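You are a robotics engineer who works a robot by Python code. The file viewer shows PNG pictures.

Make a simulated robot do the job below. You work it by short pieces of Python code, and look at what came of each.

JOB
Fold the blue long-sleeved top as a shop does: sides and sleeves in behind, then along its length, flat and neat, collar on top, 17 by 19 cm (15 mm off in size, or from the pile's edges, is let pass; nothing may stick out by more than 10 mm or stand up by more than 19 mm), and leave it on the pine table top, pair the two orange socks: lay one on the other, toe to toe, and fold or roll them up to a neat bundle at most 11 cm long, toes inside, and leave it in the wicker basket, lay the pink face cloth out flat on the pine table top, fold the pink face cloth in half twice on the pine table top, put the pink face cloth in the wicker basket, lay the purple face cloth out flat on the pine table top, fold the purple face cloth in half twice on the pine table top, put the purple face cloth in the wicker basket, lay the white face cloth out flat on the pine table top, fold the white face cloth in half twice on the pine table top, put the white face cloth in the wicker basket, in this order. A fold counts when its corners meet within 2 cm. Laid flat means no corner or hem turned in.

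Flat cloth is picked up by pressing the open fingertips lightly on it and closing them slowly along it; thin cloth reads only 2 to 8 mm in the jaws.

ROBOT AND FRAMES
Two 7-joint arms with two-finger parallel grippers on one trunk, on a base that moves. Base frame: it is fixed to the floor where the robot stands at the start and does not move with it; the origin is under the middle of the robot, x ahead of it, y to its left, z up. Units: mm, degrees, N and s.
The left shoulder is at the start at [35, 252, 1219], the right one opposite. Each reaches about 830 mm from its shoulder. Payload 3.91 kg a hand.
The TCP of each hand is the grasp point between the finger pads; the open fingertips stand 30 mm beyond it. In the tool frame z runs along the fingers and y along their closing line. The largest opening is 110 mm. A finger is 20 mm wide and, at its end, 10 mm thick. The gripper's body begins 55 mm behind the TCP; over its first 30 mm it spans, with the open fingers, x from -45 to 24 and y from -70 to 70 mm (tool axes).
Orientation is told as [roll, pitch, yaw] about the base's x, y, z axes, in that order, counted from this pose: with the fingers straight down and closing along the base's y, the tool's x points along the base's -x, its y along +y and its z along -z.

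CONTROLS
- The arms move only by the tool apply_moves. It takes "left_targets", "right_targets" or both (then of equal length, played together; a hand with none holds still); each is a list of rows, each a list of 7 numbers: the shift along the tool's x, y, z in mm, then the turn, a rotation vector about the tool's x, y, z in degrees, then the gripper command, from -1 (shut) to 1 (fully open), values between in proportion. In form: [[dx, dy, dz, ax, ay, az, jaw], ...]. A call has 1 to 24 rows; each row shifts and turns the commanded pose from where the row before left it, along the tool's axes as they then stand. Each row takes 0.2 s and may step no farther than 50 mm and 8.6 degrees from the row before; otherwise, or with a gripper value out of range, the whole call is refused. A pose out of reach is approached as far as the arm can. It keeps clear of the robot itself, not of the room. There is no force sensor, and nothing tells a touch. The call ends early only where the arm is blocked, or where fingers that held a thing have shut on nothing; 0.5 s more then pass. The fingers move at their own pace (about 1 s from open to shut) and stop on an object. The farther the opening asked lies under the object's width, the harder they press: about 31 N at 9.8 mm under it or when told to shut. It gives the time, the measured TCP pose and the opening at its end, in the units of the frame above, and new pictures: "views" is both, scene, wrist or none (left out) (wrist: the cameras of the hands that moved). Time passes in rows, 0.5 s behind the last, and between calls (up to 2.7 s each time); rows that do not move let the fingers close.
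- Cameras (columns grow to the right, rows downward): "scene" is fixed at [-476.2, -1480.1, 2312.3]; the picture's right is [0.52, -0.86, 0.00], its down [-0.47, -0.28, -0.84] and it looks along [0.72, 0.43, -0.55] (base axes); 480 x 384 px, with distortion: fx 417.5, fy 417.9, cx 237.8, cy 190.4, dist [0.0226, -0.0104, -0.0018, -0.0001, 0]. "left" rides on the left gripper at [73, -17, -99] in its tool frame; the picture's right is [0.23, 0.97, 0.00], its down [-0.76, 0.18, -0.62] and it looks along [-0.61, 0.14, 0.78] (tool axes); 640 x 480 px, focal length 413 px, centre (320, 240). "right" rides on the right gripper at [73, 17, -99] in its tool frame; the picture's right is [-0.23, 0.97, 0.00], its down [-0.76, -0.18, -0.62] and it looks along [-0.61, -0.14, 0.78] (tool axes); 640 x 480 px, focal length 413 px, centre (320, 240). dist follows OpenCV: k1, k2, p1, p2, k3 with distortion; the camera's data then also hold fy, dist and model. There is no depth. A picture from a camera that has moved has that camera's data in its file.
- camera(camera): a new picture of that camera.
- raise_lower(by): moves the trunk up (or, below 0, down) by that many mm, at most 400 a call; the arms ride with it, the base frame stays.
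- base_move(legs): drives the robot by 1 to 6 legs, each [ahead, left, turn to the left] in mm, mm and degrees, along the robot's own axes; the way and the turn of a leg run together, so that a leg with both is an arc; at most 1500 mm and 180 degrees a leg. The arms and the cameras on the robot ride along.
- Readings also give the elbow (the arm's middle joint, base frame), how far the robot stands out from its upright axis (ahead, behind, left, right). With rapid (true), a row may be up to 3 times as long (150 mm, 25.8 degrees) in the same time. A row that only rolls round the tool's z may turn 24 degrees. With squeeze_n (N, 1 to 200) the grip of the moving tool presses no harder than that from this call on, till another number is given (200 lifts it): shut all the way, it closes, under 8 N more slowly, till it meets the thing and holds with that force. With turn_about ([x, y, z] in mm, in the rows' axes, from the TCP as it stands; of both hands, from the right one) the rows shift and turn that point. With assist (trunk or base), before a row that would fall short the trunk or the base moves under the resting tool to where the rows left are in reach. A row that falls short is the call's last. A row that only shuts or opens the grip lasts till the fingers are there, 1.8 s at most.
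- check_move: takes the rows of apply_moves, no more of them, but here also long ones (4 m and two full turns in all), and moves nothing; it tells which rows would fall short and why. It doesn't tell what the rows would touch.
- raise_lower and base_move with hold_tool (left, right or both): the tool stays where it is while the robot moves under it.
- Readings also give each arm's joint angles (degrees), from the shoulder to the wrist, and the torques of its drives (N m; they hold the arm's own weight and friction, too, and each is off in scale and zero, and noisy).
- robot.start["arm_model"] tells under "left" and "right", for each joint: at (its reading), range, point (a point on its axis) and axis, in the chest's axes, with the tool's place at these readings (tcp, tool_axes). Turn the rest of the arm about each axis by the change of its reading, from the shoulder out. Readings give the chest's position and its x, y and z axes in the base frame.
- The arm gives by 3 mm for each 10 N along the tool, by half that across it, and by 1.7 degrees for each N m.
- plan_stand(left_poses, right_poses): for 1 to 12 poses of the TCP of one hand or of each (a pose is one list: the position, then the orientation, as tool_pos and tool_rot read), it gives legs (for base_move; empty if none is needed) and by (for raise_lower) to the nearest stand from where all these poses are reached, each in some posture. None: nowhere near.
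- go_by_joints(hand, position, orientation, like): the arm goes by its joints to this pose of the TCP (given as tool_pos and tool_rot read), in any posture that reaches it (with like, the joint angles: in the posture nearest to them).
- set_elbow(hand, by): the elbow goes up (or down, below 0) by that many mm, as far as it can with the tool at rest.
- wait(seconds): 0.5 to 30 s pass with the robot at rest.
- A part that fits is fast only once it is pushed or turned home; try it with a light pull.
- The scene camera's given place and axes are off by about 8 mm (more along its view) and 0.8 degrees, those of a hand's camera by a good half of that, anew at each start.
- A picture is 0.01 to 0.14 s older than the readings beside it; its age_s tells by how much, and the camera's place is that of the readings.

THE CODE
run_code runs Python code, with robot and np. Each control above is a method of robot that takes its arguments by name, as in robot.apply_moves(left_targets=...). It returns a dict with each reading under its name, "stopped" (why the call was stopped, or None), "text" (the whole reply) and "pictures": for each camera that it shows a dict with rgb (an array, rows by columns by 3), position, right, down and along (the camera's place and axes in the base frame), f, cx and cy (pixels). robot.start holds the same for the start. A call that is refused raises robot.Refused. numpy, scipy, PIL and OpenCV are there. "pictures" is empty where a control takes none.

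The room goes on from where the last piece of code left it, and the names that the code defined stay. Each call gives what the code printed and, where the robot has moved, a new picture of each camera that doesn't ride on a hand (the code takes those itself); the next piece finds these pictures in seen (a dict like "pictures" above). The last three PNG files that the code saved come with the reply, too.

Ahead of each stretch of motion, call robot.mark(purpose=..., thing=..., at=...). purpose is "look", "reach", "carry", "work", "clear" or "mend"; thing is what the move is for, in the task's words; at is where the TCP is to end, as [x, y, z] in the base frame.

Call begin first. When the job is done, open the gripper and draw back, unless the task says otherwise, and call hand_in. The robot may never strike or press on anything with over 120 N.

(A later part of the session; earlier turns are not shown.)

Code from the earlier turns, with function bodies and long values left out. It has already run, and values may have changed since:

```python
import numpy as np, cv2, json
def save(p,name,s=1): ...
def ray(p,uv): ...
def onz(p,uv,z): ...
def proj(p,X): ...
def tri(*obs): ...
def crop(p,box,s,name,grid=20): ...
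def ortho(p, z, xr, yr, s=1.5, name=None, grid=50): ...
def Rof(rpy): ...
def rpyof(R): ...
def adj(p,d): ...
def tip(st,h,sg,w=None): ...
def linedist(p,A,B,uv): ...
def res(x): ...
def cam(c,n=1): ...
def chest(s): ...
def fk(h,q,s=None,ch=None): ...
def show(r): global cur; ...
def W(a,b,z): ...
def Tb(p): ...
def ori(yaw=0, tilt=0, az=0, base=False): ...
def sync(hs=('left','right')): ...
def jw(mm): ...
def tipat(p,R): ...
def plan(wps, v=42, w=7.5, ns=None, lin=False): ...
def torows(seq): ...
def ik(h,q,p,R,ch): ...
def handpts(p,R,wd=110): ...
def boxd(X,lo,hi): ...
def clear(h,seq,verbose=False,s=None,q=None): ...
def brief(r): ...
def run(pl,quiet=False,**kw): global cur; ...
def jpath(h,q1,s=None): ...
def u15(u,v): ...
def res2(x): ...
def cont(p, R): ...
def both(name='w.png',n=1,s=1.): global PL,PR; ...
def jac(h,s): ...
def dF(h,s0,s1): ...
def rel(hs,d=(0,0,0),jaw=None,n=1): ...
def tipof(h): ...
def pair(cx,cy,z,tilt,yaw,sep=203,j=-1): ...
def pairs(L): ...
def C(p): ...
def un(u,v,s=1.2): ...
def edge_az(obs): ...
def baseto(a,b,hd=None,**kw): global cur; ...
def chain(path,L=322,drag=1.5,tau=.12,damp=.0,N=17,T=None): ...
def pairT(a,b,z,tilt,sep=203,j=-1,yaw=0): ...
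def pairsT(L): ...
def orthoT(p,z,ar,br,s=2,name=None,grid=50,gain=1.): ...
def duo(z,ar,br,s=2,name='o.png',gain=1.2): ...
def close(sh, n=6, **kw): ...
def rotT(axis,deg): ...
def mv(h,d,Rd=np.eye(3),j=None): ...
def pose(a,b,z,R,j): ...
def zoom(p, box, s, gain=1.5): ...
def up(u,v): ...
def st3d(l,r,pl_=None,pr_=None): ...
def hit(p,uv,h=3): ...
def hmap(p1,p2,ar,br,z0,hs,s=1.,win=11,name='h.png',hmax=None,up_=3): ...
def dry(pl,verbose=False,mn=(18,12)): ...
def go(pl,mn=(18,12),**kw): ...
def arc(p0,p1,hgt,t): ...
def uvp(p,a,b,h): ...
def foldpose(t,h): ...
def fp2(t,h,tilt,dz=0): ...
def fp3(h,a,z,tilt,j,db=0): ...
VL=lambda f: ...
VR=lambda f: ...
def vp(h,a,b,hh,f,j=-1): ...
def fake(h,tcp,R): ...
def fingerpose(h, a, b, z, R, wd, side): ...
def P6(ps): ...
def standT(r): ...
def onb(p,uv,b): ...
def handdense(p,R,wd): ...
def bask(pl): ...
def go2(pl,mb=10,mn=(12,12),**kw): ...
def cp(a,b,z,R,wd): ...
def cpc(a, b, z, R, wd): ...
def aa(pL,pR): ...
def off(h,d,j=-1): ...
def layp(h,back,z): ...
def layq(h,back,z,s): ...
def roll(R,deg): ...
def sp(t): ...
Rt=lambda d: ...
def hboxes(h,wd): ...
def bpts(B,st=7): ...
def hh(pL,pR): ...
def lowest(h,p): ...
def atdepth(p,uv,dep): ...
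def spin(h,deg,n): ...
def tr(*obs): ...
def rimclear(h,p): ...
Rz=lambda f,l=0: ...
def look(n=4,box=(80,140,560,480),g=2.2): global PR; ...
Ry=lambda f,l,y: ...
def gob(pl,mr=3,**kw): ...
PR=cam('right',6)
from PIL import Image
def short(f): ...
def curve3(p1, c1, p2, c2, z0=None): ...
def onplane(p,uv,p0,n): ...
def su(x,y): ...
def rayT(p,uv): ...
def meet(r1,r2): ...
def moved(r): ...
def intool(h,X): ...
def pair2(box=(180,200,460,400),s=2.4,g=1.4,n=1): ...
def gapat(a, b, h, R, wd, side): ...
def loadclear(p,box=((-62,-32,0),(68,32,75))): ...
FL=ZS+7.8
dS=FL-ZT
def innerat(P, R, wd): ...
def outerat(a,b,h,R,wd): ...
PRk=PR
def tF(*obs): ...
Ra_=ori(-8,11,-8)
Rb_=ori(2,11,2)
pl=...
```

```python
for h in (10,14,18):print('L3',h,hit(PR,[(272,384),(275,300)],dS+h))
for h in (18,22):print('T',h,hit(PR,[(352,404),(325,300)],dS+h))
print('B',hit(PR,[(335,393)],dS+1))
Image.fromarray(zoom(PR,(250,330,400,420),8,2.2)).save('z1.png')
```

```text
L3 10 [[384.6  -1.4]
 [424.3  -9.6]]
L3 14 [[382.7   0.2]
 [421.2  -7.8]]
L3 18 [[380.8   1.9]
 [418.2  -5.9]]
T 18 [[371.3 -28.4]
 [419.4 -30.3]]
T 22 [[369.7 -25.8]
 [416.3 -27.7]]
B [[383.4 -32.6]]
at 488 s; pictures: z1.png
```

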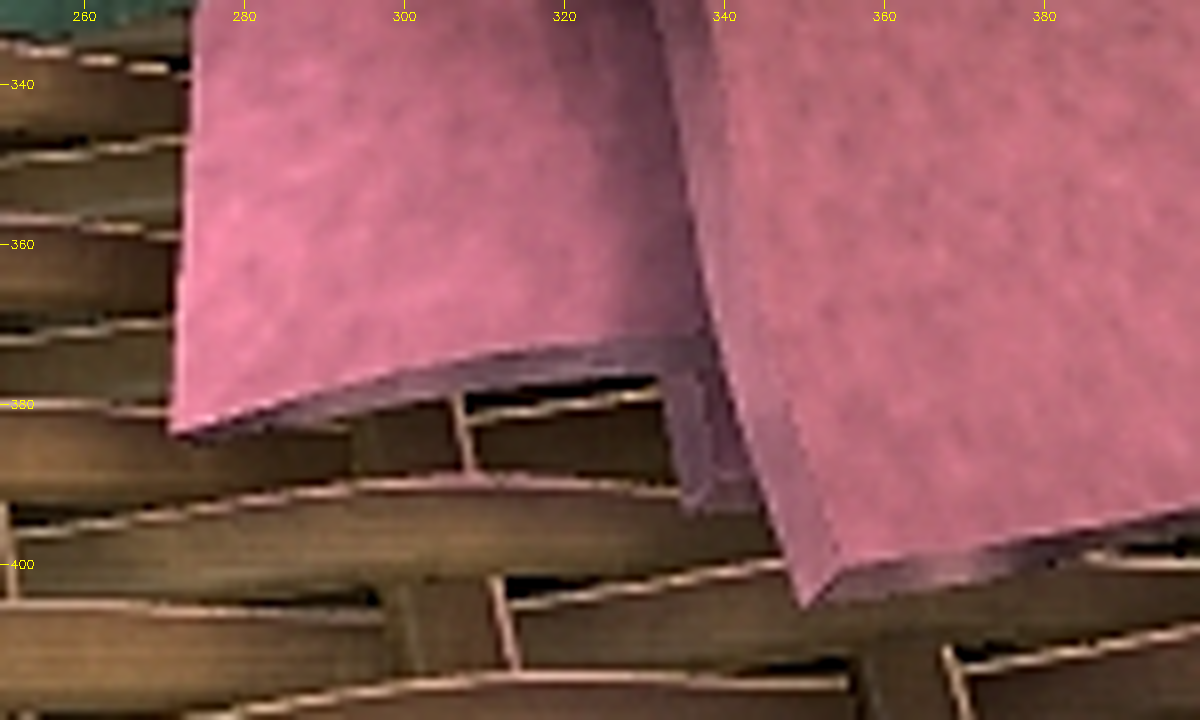

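```python
Rg=roll(ori(0,4,0),24)
p0=outerat(398,4,14,Rg,36);p1=outerat(397,-6,5.5,Rg,35);p2=outerat(398,-7,6,Rg,19);p3=outerat(398,-12,7,Rg,4)
pl=plan({'right':[p0,p1,p2,(p3[0],Rg,-1),(p3[0],Rg,-1)]},ns=[2,2,4,3,1],lin=True)
r=gob(pl)
look(2,(160,220,600,480),2.2)
```

```text
rim 12
right min clear shelf/upper/table/wall [  8.  91. 412. 164.] ikerr 0.2 q_end [ 109.   42.  -90.   60.   69. -104.   14.] elb [ 519. -763. 1311.]
rows 12 room 62 arm-arm 384.0 384.0 at 0 | every row is in reach | OK
t 490.7 stopped None
  left tip(T) [149.9 714.5 945.1] dev [-0.1 -0.4 -0.3] 0.2 w 90.3 elb(T) [ -71. 1028. 1215.] q [74, 76, -86, 128, 83, -56, -25] tq [11.4, 3.9, 6.9, 3.2, 0.1, 0.3, 0.1]
  right tip(T) [ 399.   -16.9 1170.5] dev [ 0.8 -2.9  2.3] 0.5 w 6.3 elb(T) [  89.    8. 1311.] q [109, 42, -90, 60, 69, -103, 14] tq [17.4, -2.0, 5.5, 0.4, 0.4, 0.4, -0.1]
at 491 s; pictures: scene, z1.png, s.png
```

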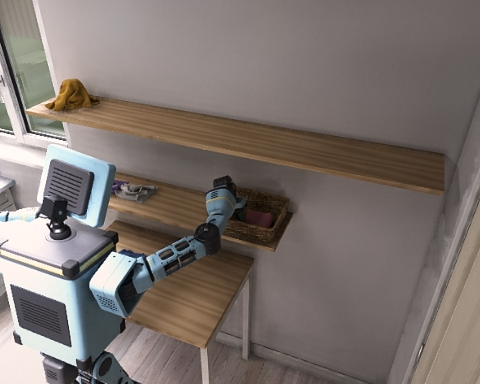

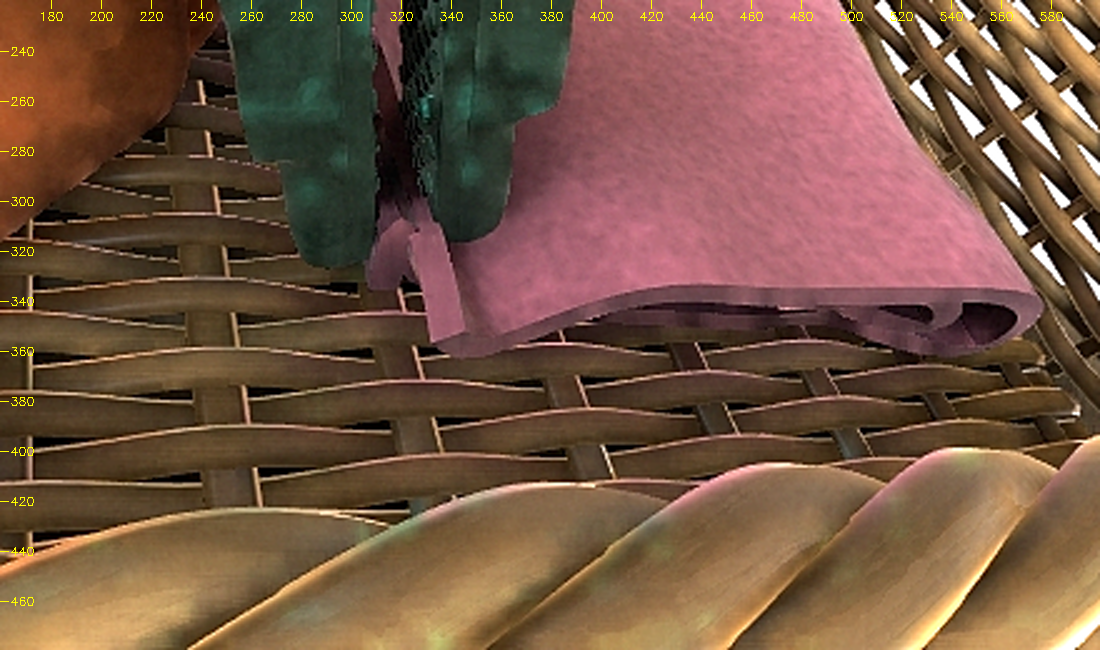

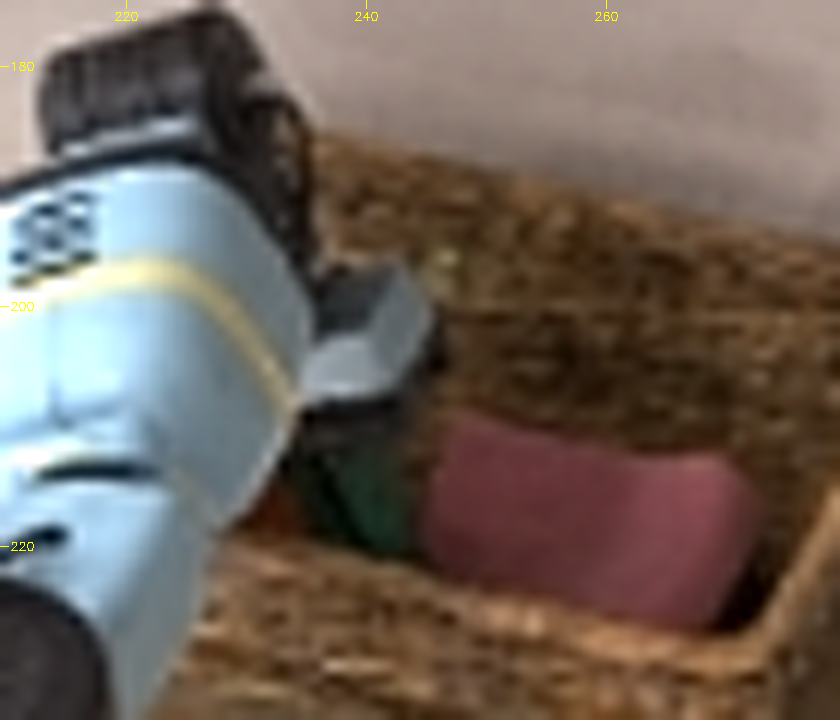

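```python
pl=plan({'right':[pose(398,-20,FL+30,roll(ori(0,4,0),20),-1),pose(399,-48,FL+50,roll(ori(0,5,0),14),-1)]},v=12)
r=gob(pl)
look(2,(160,220,600,480),2.2)
```

```text
rim 12
right min clear shelf/upper/table/wall [ 10.  75. 412. 164.] ikerr 0.3 q_end [ 113.   41.  -87.   45.   74. -103.    1.] elb [ 516. -758. 1331.]
rows 6 room 75 arm-arm 384.0 384.0 at 0 | every row is in reach | OK
t 492.2 stopped None
  left tip(T) [150.7 714.4 945.7] dev [ 0.7 -0.5  0.3] 0.2 w 90.3 elb(T) [ -71. 1028. 1215.] q [74, 76, -86, 128, 83, -56, -25] tq [10.8, 3.3, 6.8, 2.9, 0.1, 0.3, 0.1]
  right tip(T) [ 400.6  -51.  1209.4] dev [ 1.6 -2.9 -0.9] 0.5 w 6.0 elb(T) [  87.   13. 1332.] q [113, 41, -88, 44, 75, -103, 0] tq [21.7, -1.9, 5.4, 1.9, -0.3, 0.2, 0.0]
at 492 s; pictures: scene, z1.png, s.png
```

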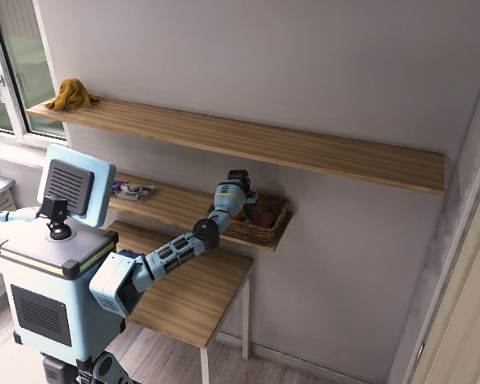

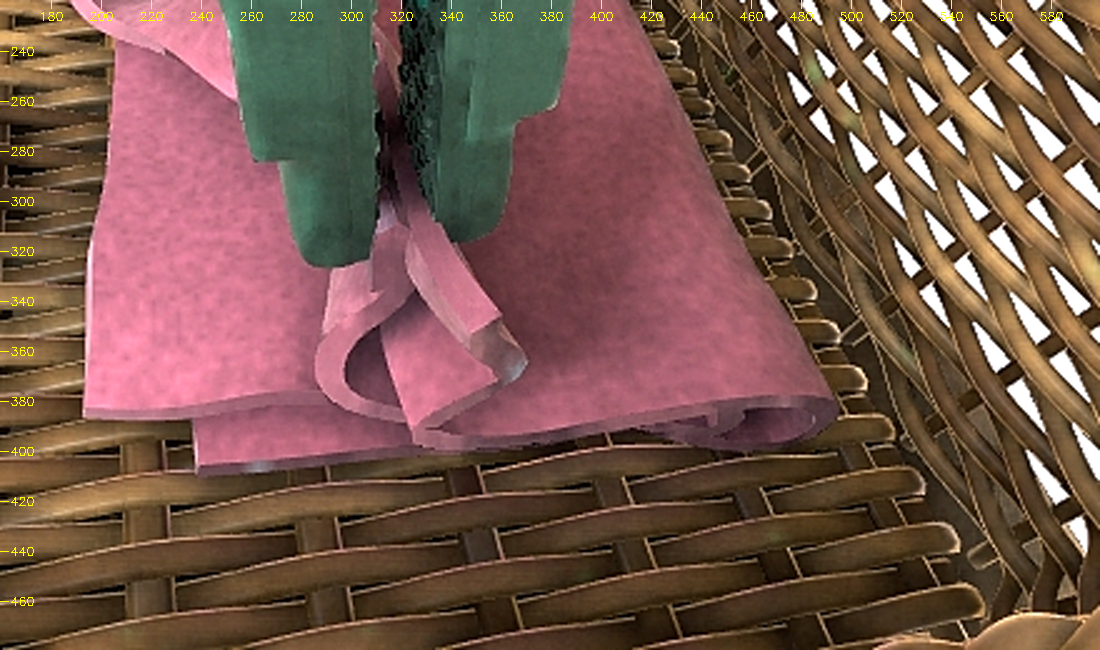

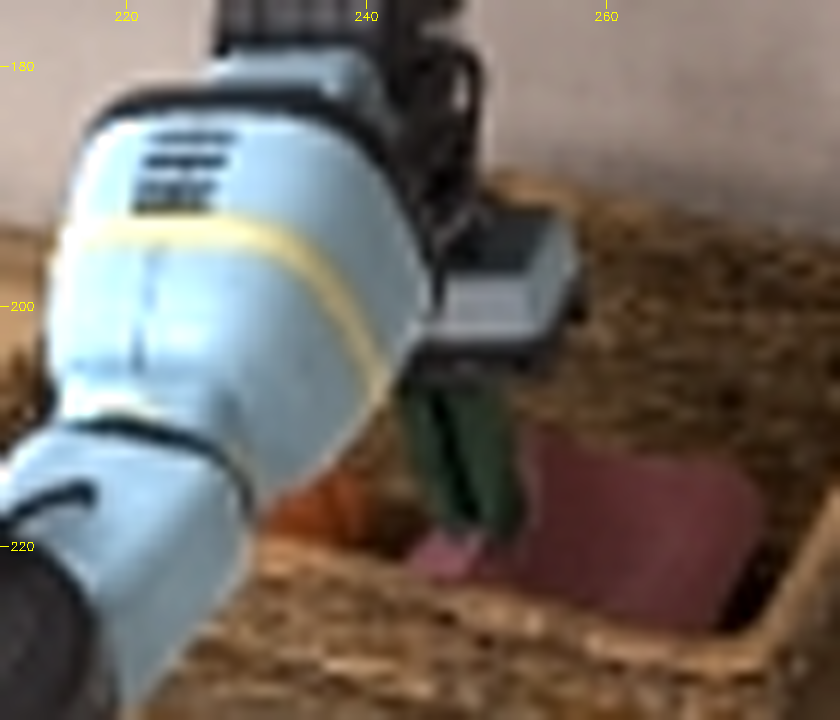

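```python
print('L2',hit(PR,[(194,385),(200,300),(206,240)],dS+7),'B',hit(PR,[(238,408)],dS+1))
Image.fromarray(zoom(PR,(120,120,560,440),2.6,2.2)).save('z1.png')
```

```text
L2 [[393.5  -9.9]
 [433.6 -13.4]
 [471.7 -17.6]] B [[385.  -26.3]]
at 492 s; pictures: z1.png
```

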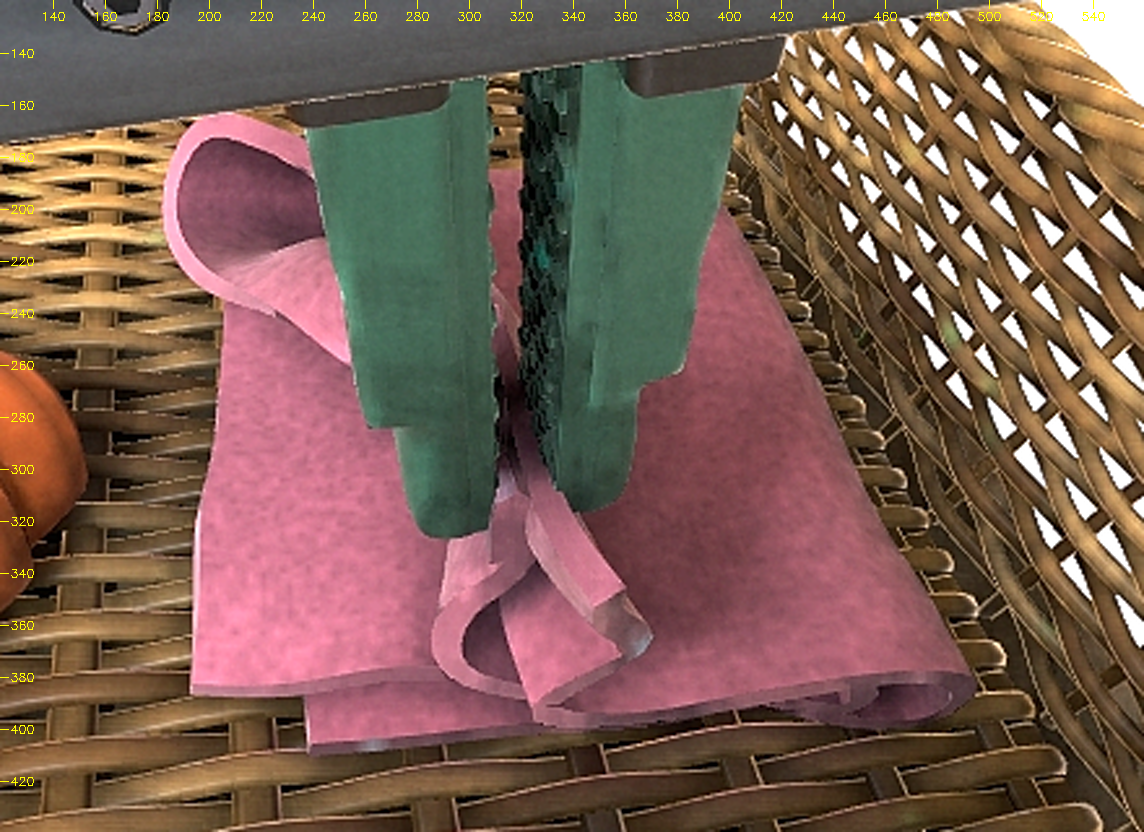

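```python
pl=plan({'right':[pose(401,-41,FL+33,roll(ori(0,4,0),20),-1),pose(402,-34,FL+19,Rg,-1)]},v=9)
r=gob(pl,quiet=True)
pl=plan({'right':[mv('right',(0,3,0),j=jw(17)),mv('right',(0,8,14),j=jw(26)),outerat(398,-8,42,roll(ori(0,4,0),20),30)]},ns=[2,2,2])
r=gob(pl)
look(3,(160,200,600,480),2.2)
```

```text
rim 22
right min clear shelf/upper/table/wall [ 22.  75. 423. 160.] ikerr 0.3 q_end [ 111.   41.  -92.   55.   69. -102.   10.] elb [ 519. -760. 1318.]
rows 5 room 74 arm-arm 384.0 384.0 at 0 | every row is in reach | OK
rim 22
right min clear shelf/upper/table/wall [ 18.  84. 423. 160.] ikerr 0.2 q_end [ 113.   40.  -90.   53.   72. -105.    8.] elb [ 518. -755. 1331.]
rows 6 room 74 arm-arm 384.0 384.0 at 0 | every row is in reach | OK
t 495.5 stopped None
  left tip(T) [150.3 714.5 945.6] dev [ 0.3 -0.4  0.2] 0.2 w 90.3 elb(T) [ -71. 1028. 1215.] q [74, 76, -86, 128, 83, -56, -25] tq [11.0, 3.6, 6.9, 3.0, 0.1, 0.3, 0.1]
  right tip(T) [ 398.4  -25.5 1206.9] dev [ 0.9 -3.5 -0.4] 0.4 w 30.0 elb(T) [  90.   16. 1329.] q [112, 40, -88, 52, 71, -105, 7] tq [22.8, -2.4, 6.5, 0.4, -0.3, -0.1, -0.1]
at 495 s; pictures: scene, z1.png, s.png
```

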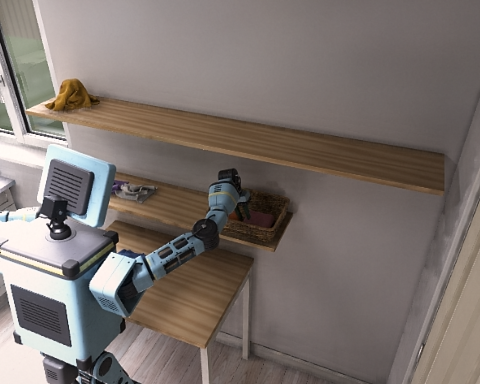

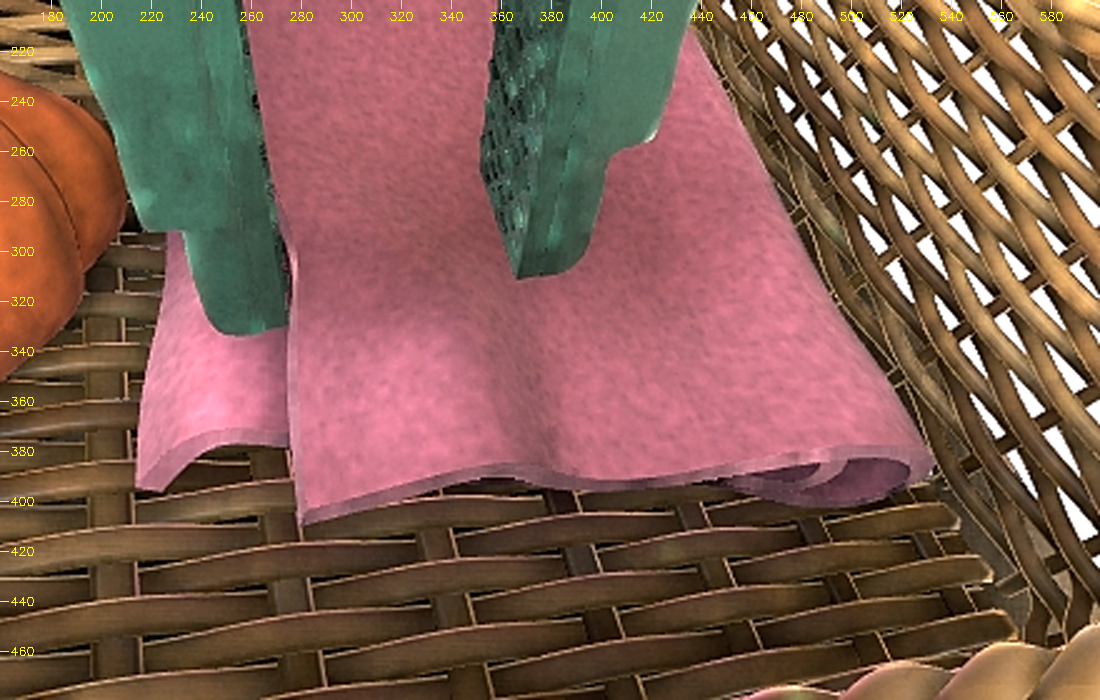

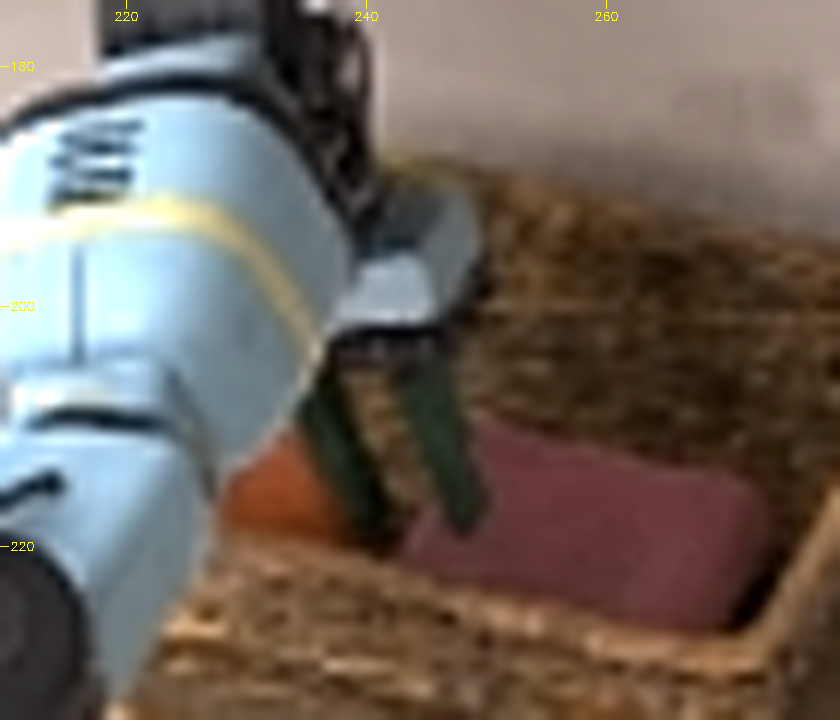

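```python
for h in (12,18,24):print(h,'L3',hit(PR,[(215,394)],dS+h),'T',hit(PR,[(280,409)],dS+h))
Image.fromarray(zoom(PR,(190,330,420,430),5.5,2.4)).save('z1.png')
def projF(p,a,b,h): return np.round([639,479]-proj(C(p),[W(a,b,FL+h)])[0])
print('expected L2,B',projF(PR,393.5,-10,7),projF(PR,385,-26,1))
```

```text
12 L3 [[381.9   5.2]] T [[374.  -17.6]]
18 L3 [[379.2   6.3]] T [[371.7 -15.6]]
24 L3 [[376.5   7.4]] T [[369.3 -13.5]]
expected L2,B [250. 368.] [288. 392.]
at 495 s; pictures: z1.png
```

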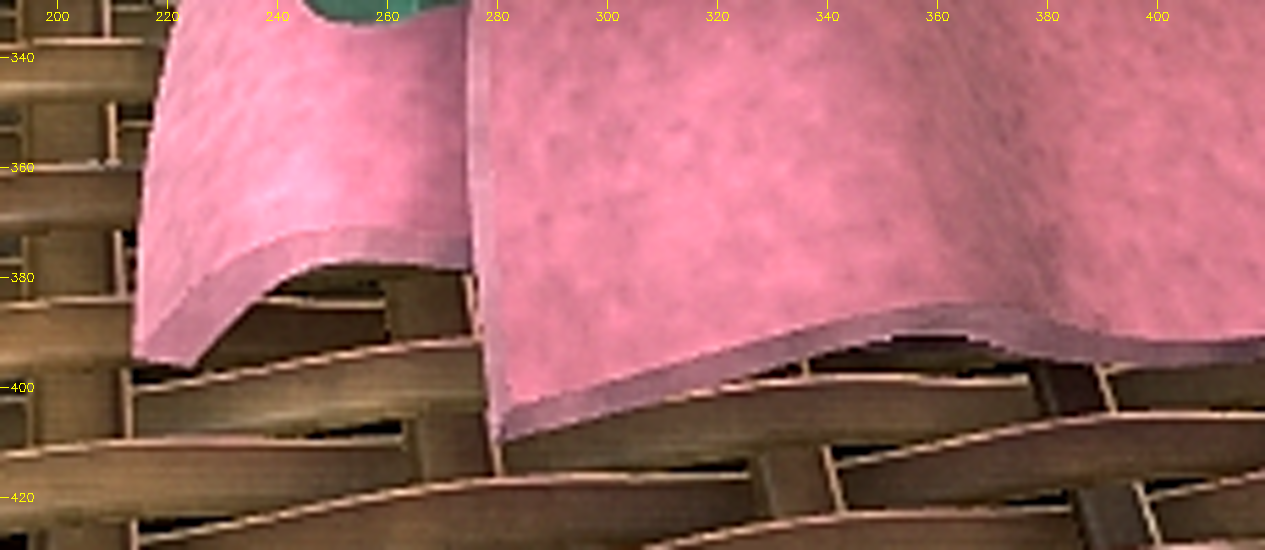

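```python
Rg=roll(ori(0,4,0),12)
p0=outerat(394,15,30,Rg,48);p1=outerat(394,15,9.5,Rg,48)
p2=outerat(394,0,10,roll(ori(0,4,0),16),30);Rg3=roll(ori(0,4,0),20);p3=outerat(394,-19,13,Rg3,5)
pl=plan({'right':[p0,p1,p2,(p3[0],Rg3,-1),(p3[0],Rg3,-1)]},ns=[2,2,3,4,1],lin=True)
r=gob(pl)
look(2,(160,220,600,480),2.2)
```

```text
rim 18
right min clear shelf/upper/table/wall [ 14.  84. 425. 164.] ikerr 0.1 q_end [ 109.   43.  -88.   58.   71. -104.   11.] elb [ 515. -769. 1311.]
rows 12 room 75 arm-arm 384.0 384.0 at 0 | every row is in reach | OK
t 497.9 stopped None
  left tip(T) [150.4 714.7 945.5] dev [ 0.4 -0.2  0.1] 0.2 w 90.3 elb(T) [ -71. 1028. 1215.] q [74, 76, -86, 128, 83, -56, -25] tq [11.3, 3.7, 6.9, 3.0, 0.1, 0.3, 0.1]
  right tip(T) [ 396.   -24.2 1173.7] dev [ 2.2 -2.9 -0.5] 0.4 w 6.0 elb(T) [  84.    4. 1314.] q [110, 43, -90, 57, 72, -103, 10] tq [21.5, -1.0, 5.9, 0.2, -0.5, -0.0, -0.0]
at 498 s; pictures: scene, z1.png, s.png
```

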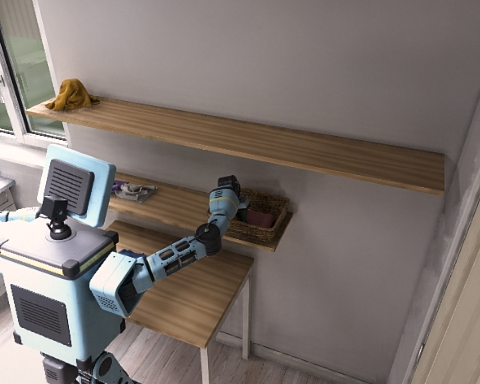

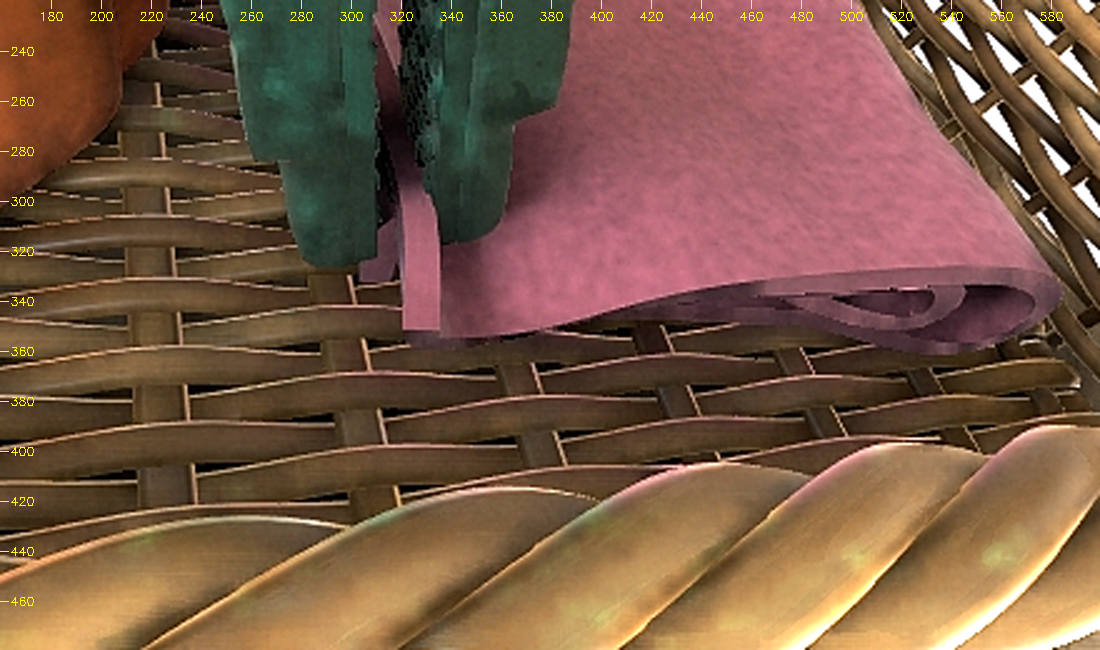

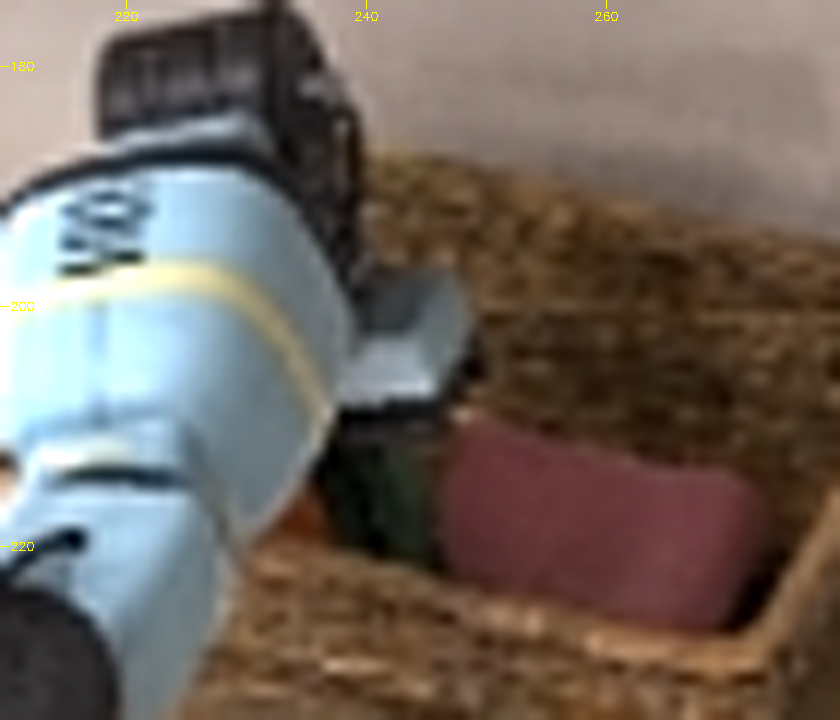

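```python
pl=plan({'right':[pose(395,-32,FL+48,roll(ori(0,7,0),16),-1),pose(394,-62,FL+86,roll(ori(0,12,0),10),-1),pose(393,-100,FL+104,roll(ori(0,16,0),6),-1)]},v=16)
r=gob(pl)
look(2,(120,160,560,480),2.2)
```

```text
rim 18
right min clear shelf/upper/table/wall [ 17.  23. 425. 168.] ikerr 0.3 q_end [118.  47. -82.  41.  77. -99.  -7.] elb [ 493. -789. 1348.]
rows 9 room 23 arm-arm 384.0 384.0 at 0 | every row is in reach | OK
t 500.2 stopped None
  left tip(T) [150.5 714.6 945.5] dev [ 0.5 -0.3  0.1] 0.2 w 90.3 elb(T) [ -71. 1028. 1215.] q [74, 76, -86, 128, 83, -56, -25] tq [11.3, 3.7, 7.0, 3.0, 0.2, 0.3, 0.1]
  right tip(T) [ 395.1 -104.  1263.4] dev [ 2.2 -4.1 -0.9] 0.4 w 5.7 elb(T) [  63.  -10. 1347.] q [117, 46, -80, 38, 76, -99, -9] tq [19.7, -4.0, 5.1, 1.8, -0.1, 0.4, 0.0]
at 501 s; pictures: scene, z1.png, s.png
```

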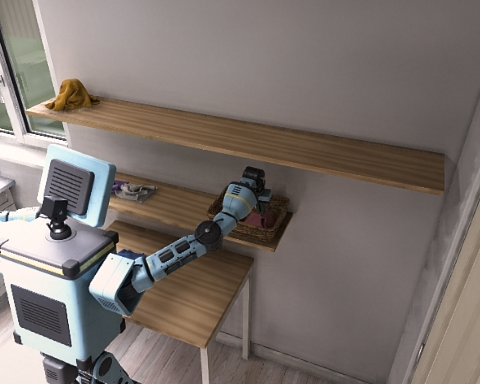

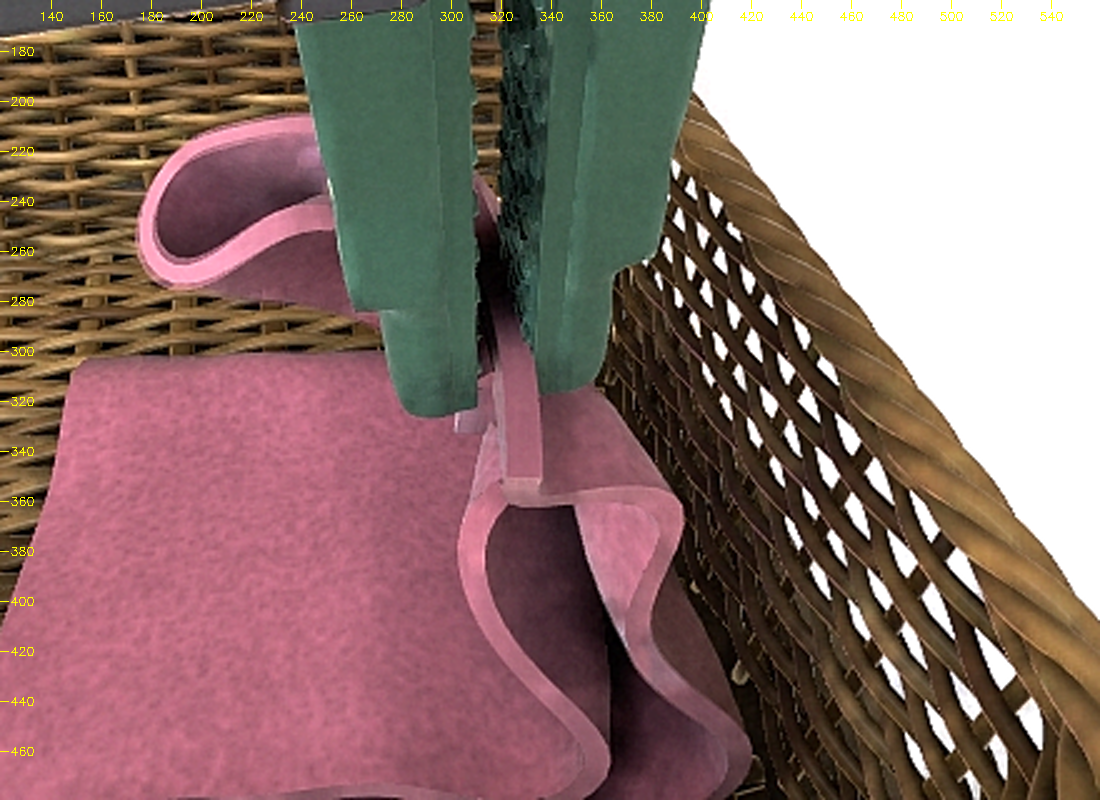

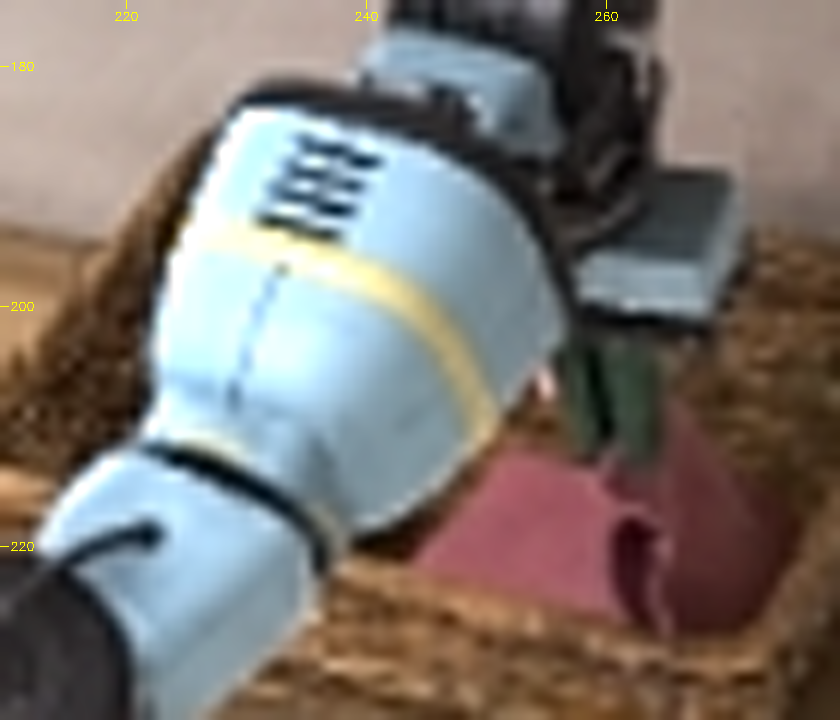

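```python
pl=plan({'right':[pose(394,-96,FL+78,roll(ori(0,13,0),9),-1),pose(396,-78,FL+54,roll(ori(0,9,0),14),-1),pose(397,-60,FL+33,roll(ori(0,6,0),18),-1),pose(398,-49,FL+19,roll(ori(0,4,0),22),-1)]},v=14)
r=gob(pl)
look(2,(160,200,600,480),2.2)
```

```text
rim 21
right min clear shelf/upper/table/wall [ 22.  23. 426. 164.] ikerr 0.2 q_end [ 110.   43.  -89.   54.   69. -102.    7.] elb [ 516. -767. 1314.]
rows 8 room 36 arm-arm 384.0 384.0 at 0 | every row is in reach | OK
t 502.8 stopped None
  left tip(T) [150.5 714.6 945.6] dev [ 0.5 -0.3  0.2] 0.2 w 90.3 elb(T) [ -71. 1028. 1215.] q [74, 76, -86, 128, 83, -56, -25] tq [11.0, 3.8, 6.8, 2.9, 0.2, 0.4, 0.0]
  right tip(T) [ 400.2  -52.  1178.8] dev [ 2.1 -3.1 -0.4] 0.5 w 5.7 elb(T) [  85.    5. 1316.] q [111, 43, -91, 53, 70, -101, 6] tq [20.7, -0.7, 6.4, -0.1, -0.3, -0.0, -0.1]
at 503 s; pictures: scene, z1.png, s.png
```

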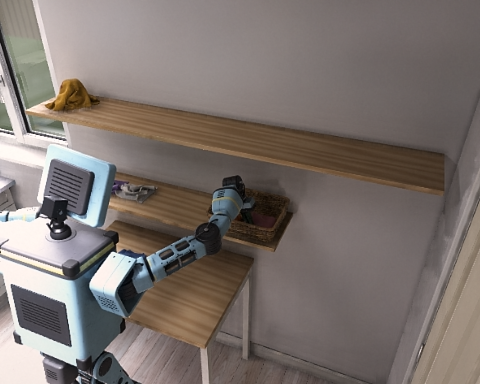

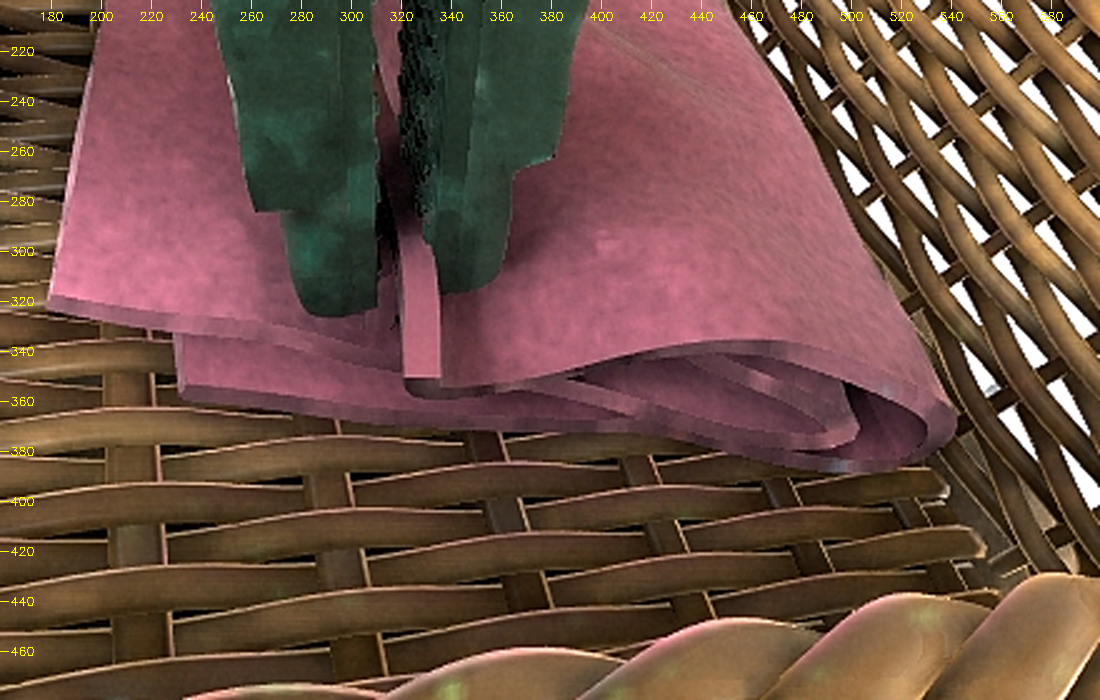

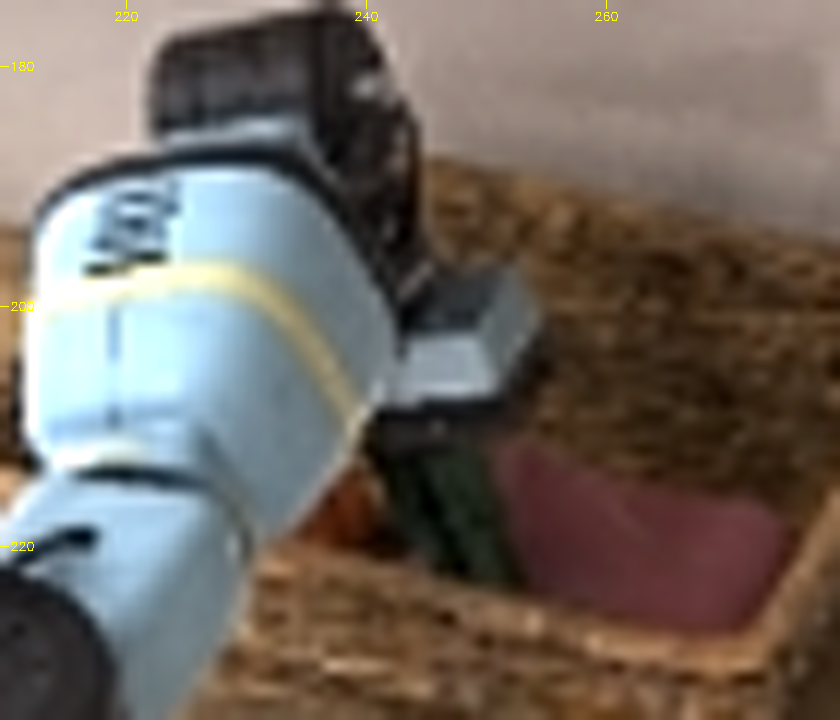

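```python
print('L2',hit(PR,[(179,322)],dS+6),'B',hit(PR,[(232,360)],dS+1))
pl=plan({'right':[mv('right',(0,3,2),j=jw(18)),mv('right',(0,9,18),j=jw(26)),outerat(398,-14,44,roll(ori(0,4,0),20),30)]},ns=[2,2,2])
r=gob(pl)
look(3,(160,200,600,480),2.2)
```

```text
L2 [[397.9  -7.8]] B [[386.3 -25.3]]
rim 21
right min clear shelf/upper/table/wall [ 21.  82. 426. 164.] ikerr 0.1 q_end [ 114.   41.  -90.   52.   72. -105.    7.] elb [ 518. -756. 1332.]
rows 6 room 78 arm-arm 384.0 384.0 at 0 | every row is in reach | OK
t 504.3 stopped None
  left tip(T) [150.4 714.6 945.6] dev [ 0.4 -0.3  0.2] 0.2 w 90.3 elb(T) [ -71. 1028. 1215.] q [74, 76, -86, 128, 83, -56, -25] tq [11.0, 3.8, 6.8, 3.0, 0.1, 0.3, 0.1]
  right tip(T) [ 398.8  -31.1 1208.5] dev [ 1.1 -3.2 -0.8] 0.5 w 29.7 elb(T) [  89.   14. 1329.] q [113, 41, -89, 52, 71, -105, 6] tq [21.3, -1.1, 6.1, 0.8, -0.4, -0.1, -0.0]
at 504 s; pictures: scene, z1.png, s.png
```

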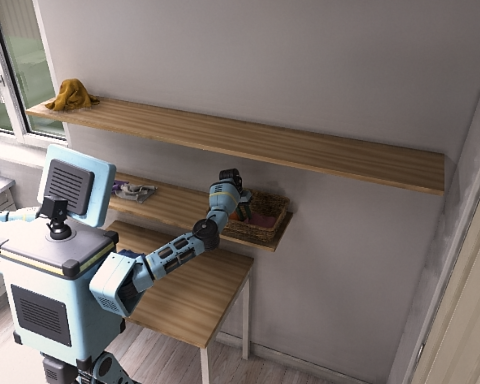

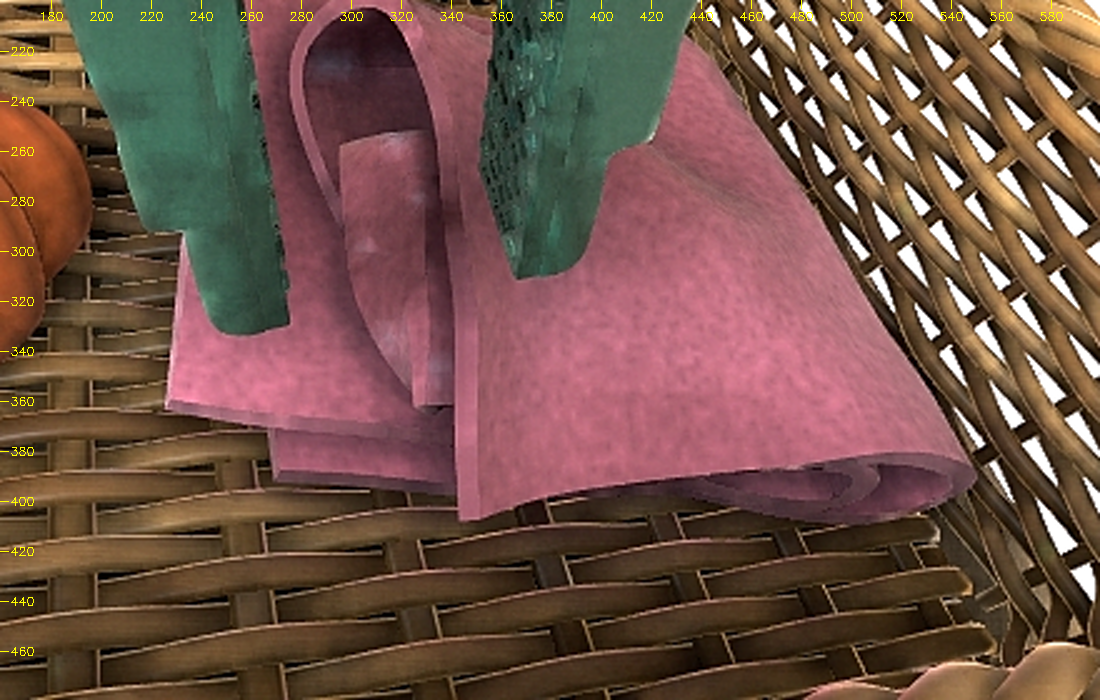

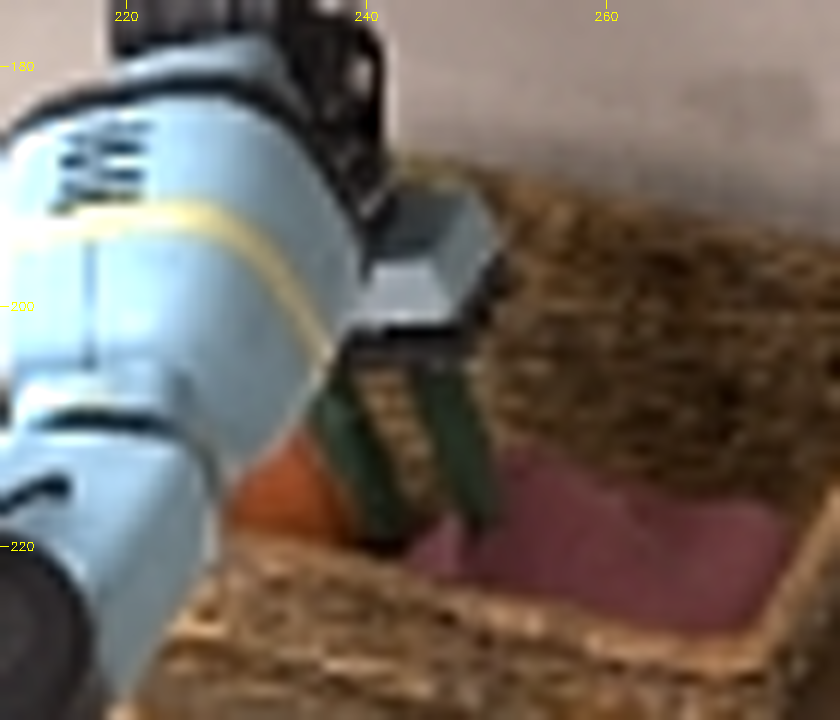

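```python
for h in (18,24,30):print(h,'T',hit(PR,[(346,407),(345,330)],dS+h),'L3',hit(PR,[(326,362)],dS+h-8))
Rg=roll(ori(0,3,0),10)
p0=outerat(384,-26,32,Rg,36);p1=outerat(383,-30,12,Rg,36);p3=outerat(383,-56,13,roll(ori(0,3,0),14),3)
pl=plan({'right':[p0,p1,(p3[0],p3[1],-1),(p3[0],p3[1],-1)]},ns=[2,2,5,1],lin=True)
robot.mark(purpose='mend',thing='pink face cloth',at=[float(x) for x in pl['right'][-1][0]])
r=gob(pl)
look(2,(160,220,600,480),2.2)
```

```text
18 T [[370.9 -47.2]
 [404.  -56.8]] L3 [[393.6 -47.9]]
24 T [[368.6 -44.1]
 [400.3 -53.3]] L3 [[390.6 -44.9]]
30 T [[366.3 -41. ]
 [396.5 -49.8]] L3 [[387.5 -41.9]]
rim 11
right min clear shelf/upper/table/wall [ 17.  82. 426. 164.] ikerr 0.1 q_end [ 109.   46.  -86.   53.   74. -103.    4.] elb [ 507. -783. 1310.]
rows 10 room 84 arm-arm 384.0 384.0 at 0 | every row is in reach | OK
t 506.4 stopped None
  left tip(T) [150.3 714.6 945.5] dev [ 0.3 -0.3  0.1] 0.2 w 90.3 elb(T) [ -71. 1028. 1215.] q [74, 76, -86, 128, 83, -56, -25] tq [11.3, 4.0, 6.8, 3.1, 0.1, 0.3, 0.1]
  right tip(T) [ 384.9  -60.7 1172.8] dev [ 1.9 -3.4 -0.8] 0.7 w 5.4 elb(T) [  73.   -9. 1313.] q [110, 46, -88, 51, 76, -102, 2] tq [20.1, -1.0, 6.6, 0.8, -0.3, -0.1, 0.1]
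at 506 s; pictures: scene, z1.png, s.png
```

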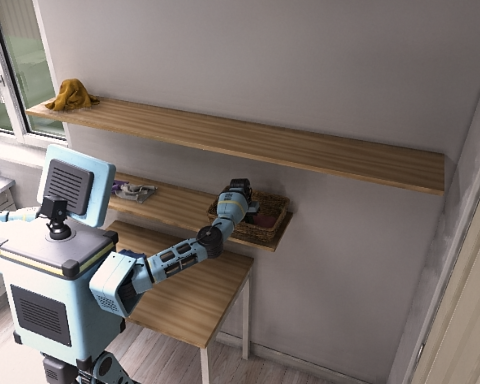

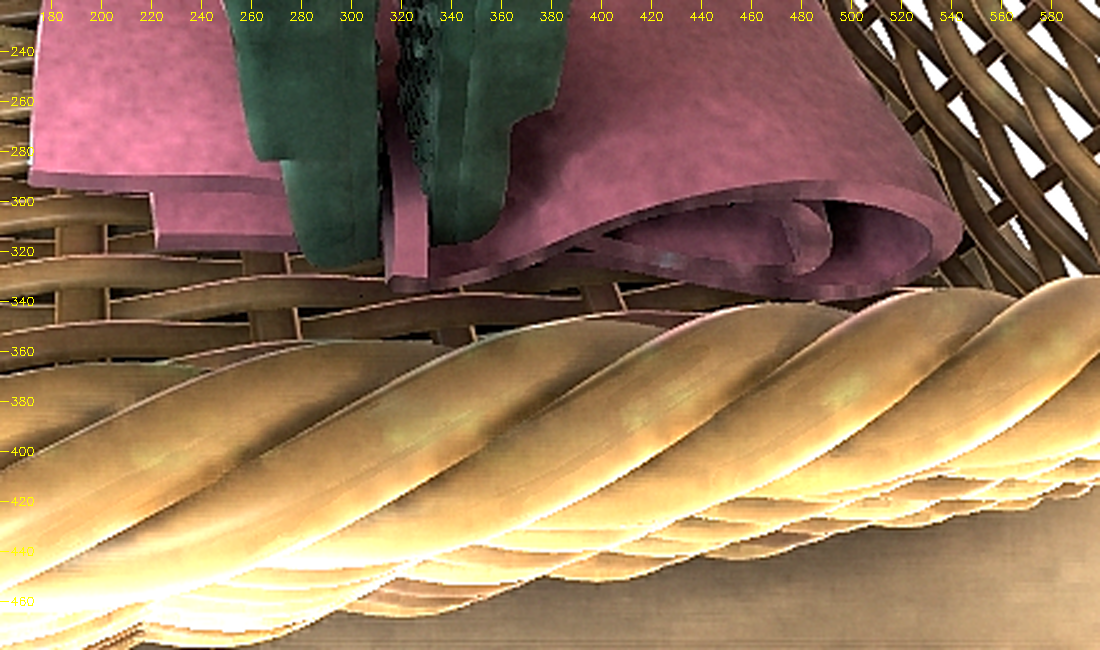

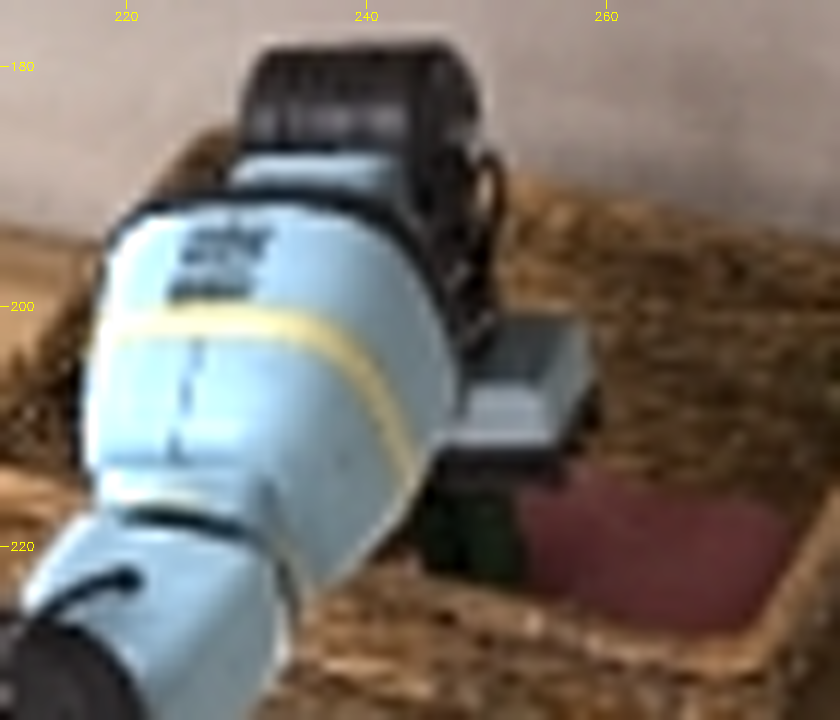

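```python
pl=plan({'right':[pose(386,-64,FL+50,roll(ori(0,7,0),10),-1),pose(384,-80,FL+110,roll(ori(0,20,0),4),-1)]},v=22)
r=gob(pl)
look(1,(120,160,560,480),2.2)
```

```text
rim 11
right min clear shelf/upper/table/wall [ 18.  22. 427. 179.] ikerr 0.0 q_end [117.  53. -80.  55.  80. -98.   0.] elb [ 473. -818. 1337.]
rows 5 room 22 arm-arm 384.0 384.0 at 5 | every row is in reach | OK
t 507.9 stopped None
  left tip(T) [150.2 714.6 945.4] dev [ 0.2 -0.4 -0. ] 0.2 w 90.3 elb(T) [ -71. 1028. 1215.] q [74, 76, -86, 128, 83, -56, -25] tq [11.2, 3.6, 7.0, 3.2, 0.1, 0.2, 0.1]
  right tip(T) [ 385.6  -84.2 1269.6] dev [ 1.7 -4.2 -0.6] 0.3 w 5.1 elb(T) [  38.  -38. 1336.] q [116, 52, -78, 53, 79, -98, -1] tq [19.8, -3.5, 6.4, 1.4, -0.1, 0.3, -0.0]
at 508 s; pictures: scene, z1.png, s.png
```

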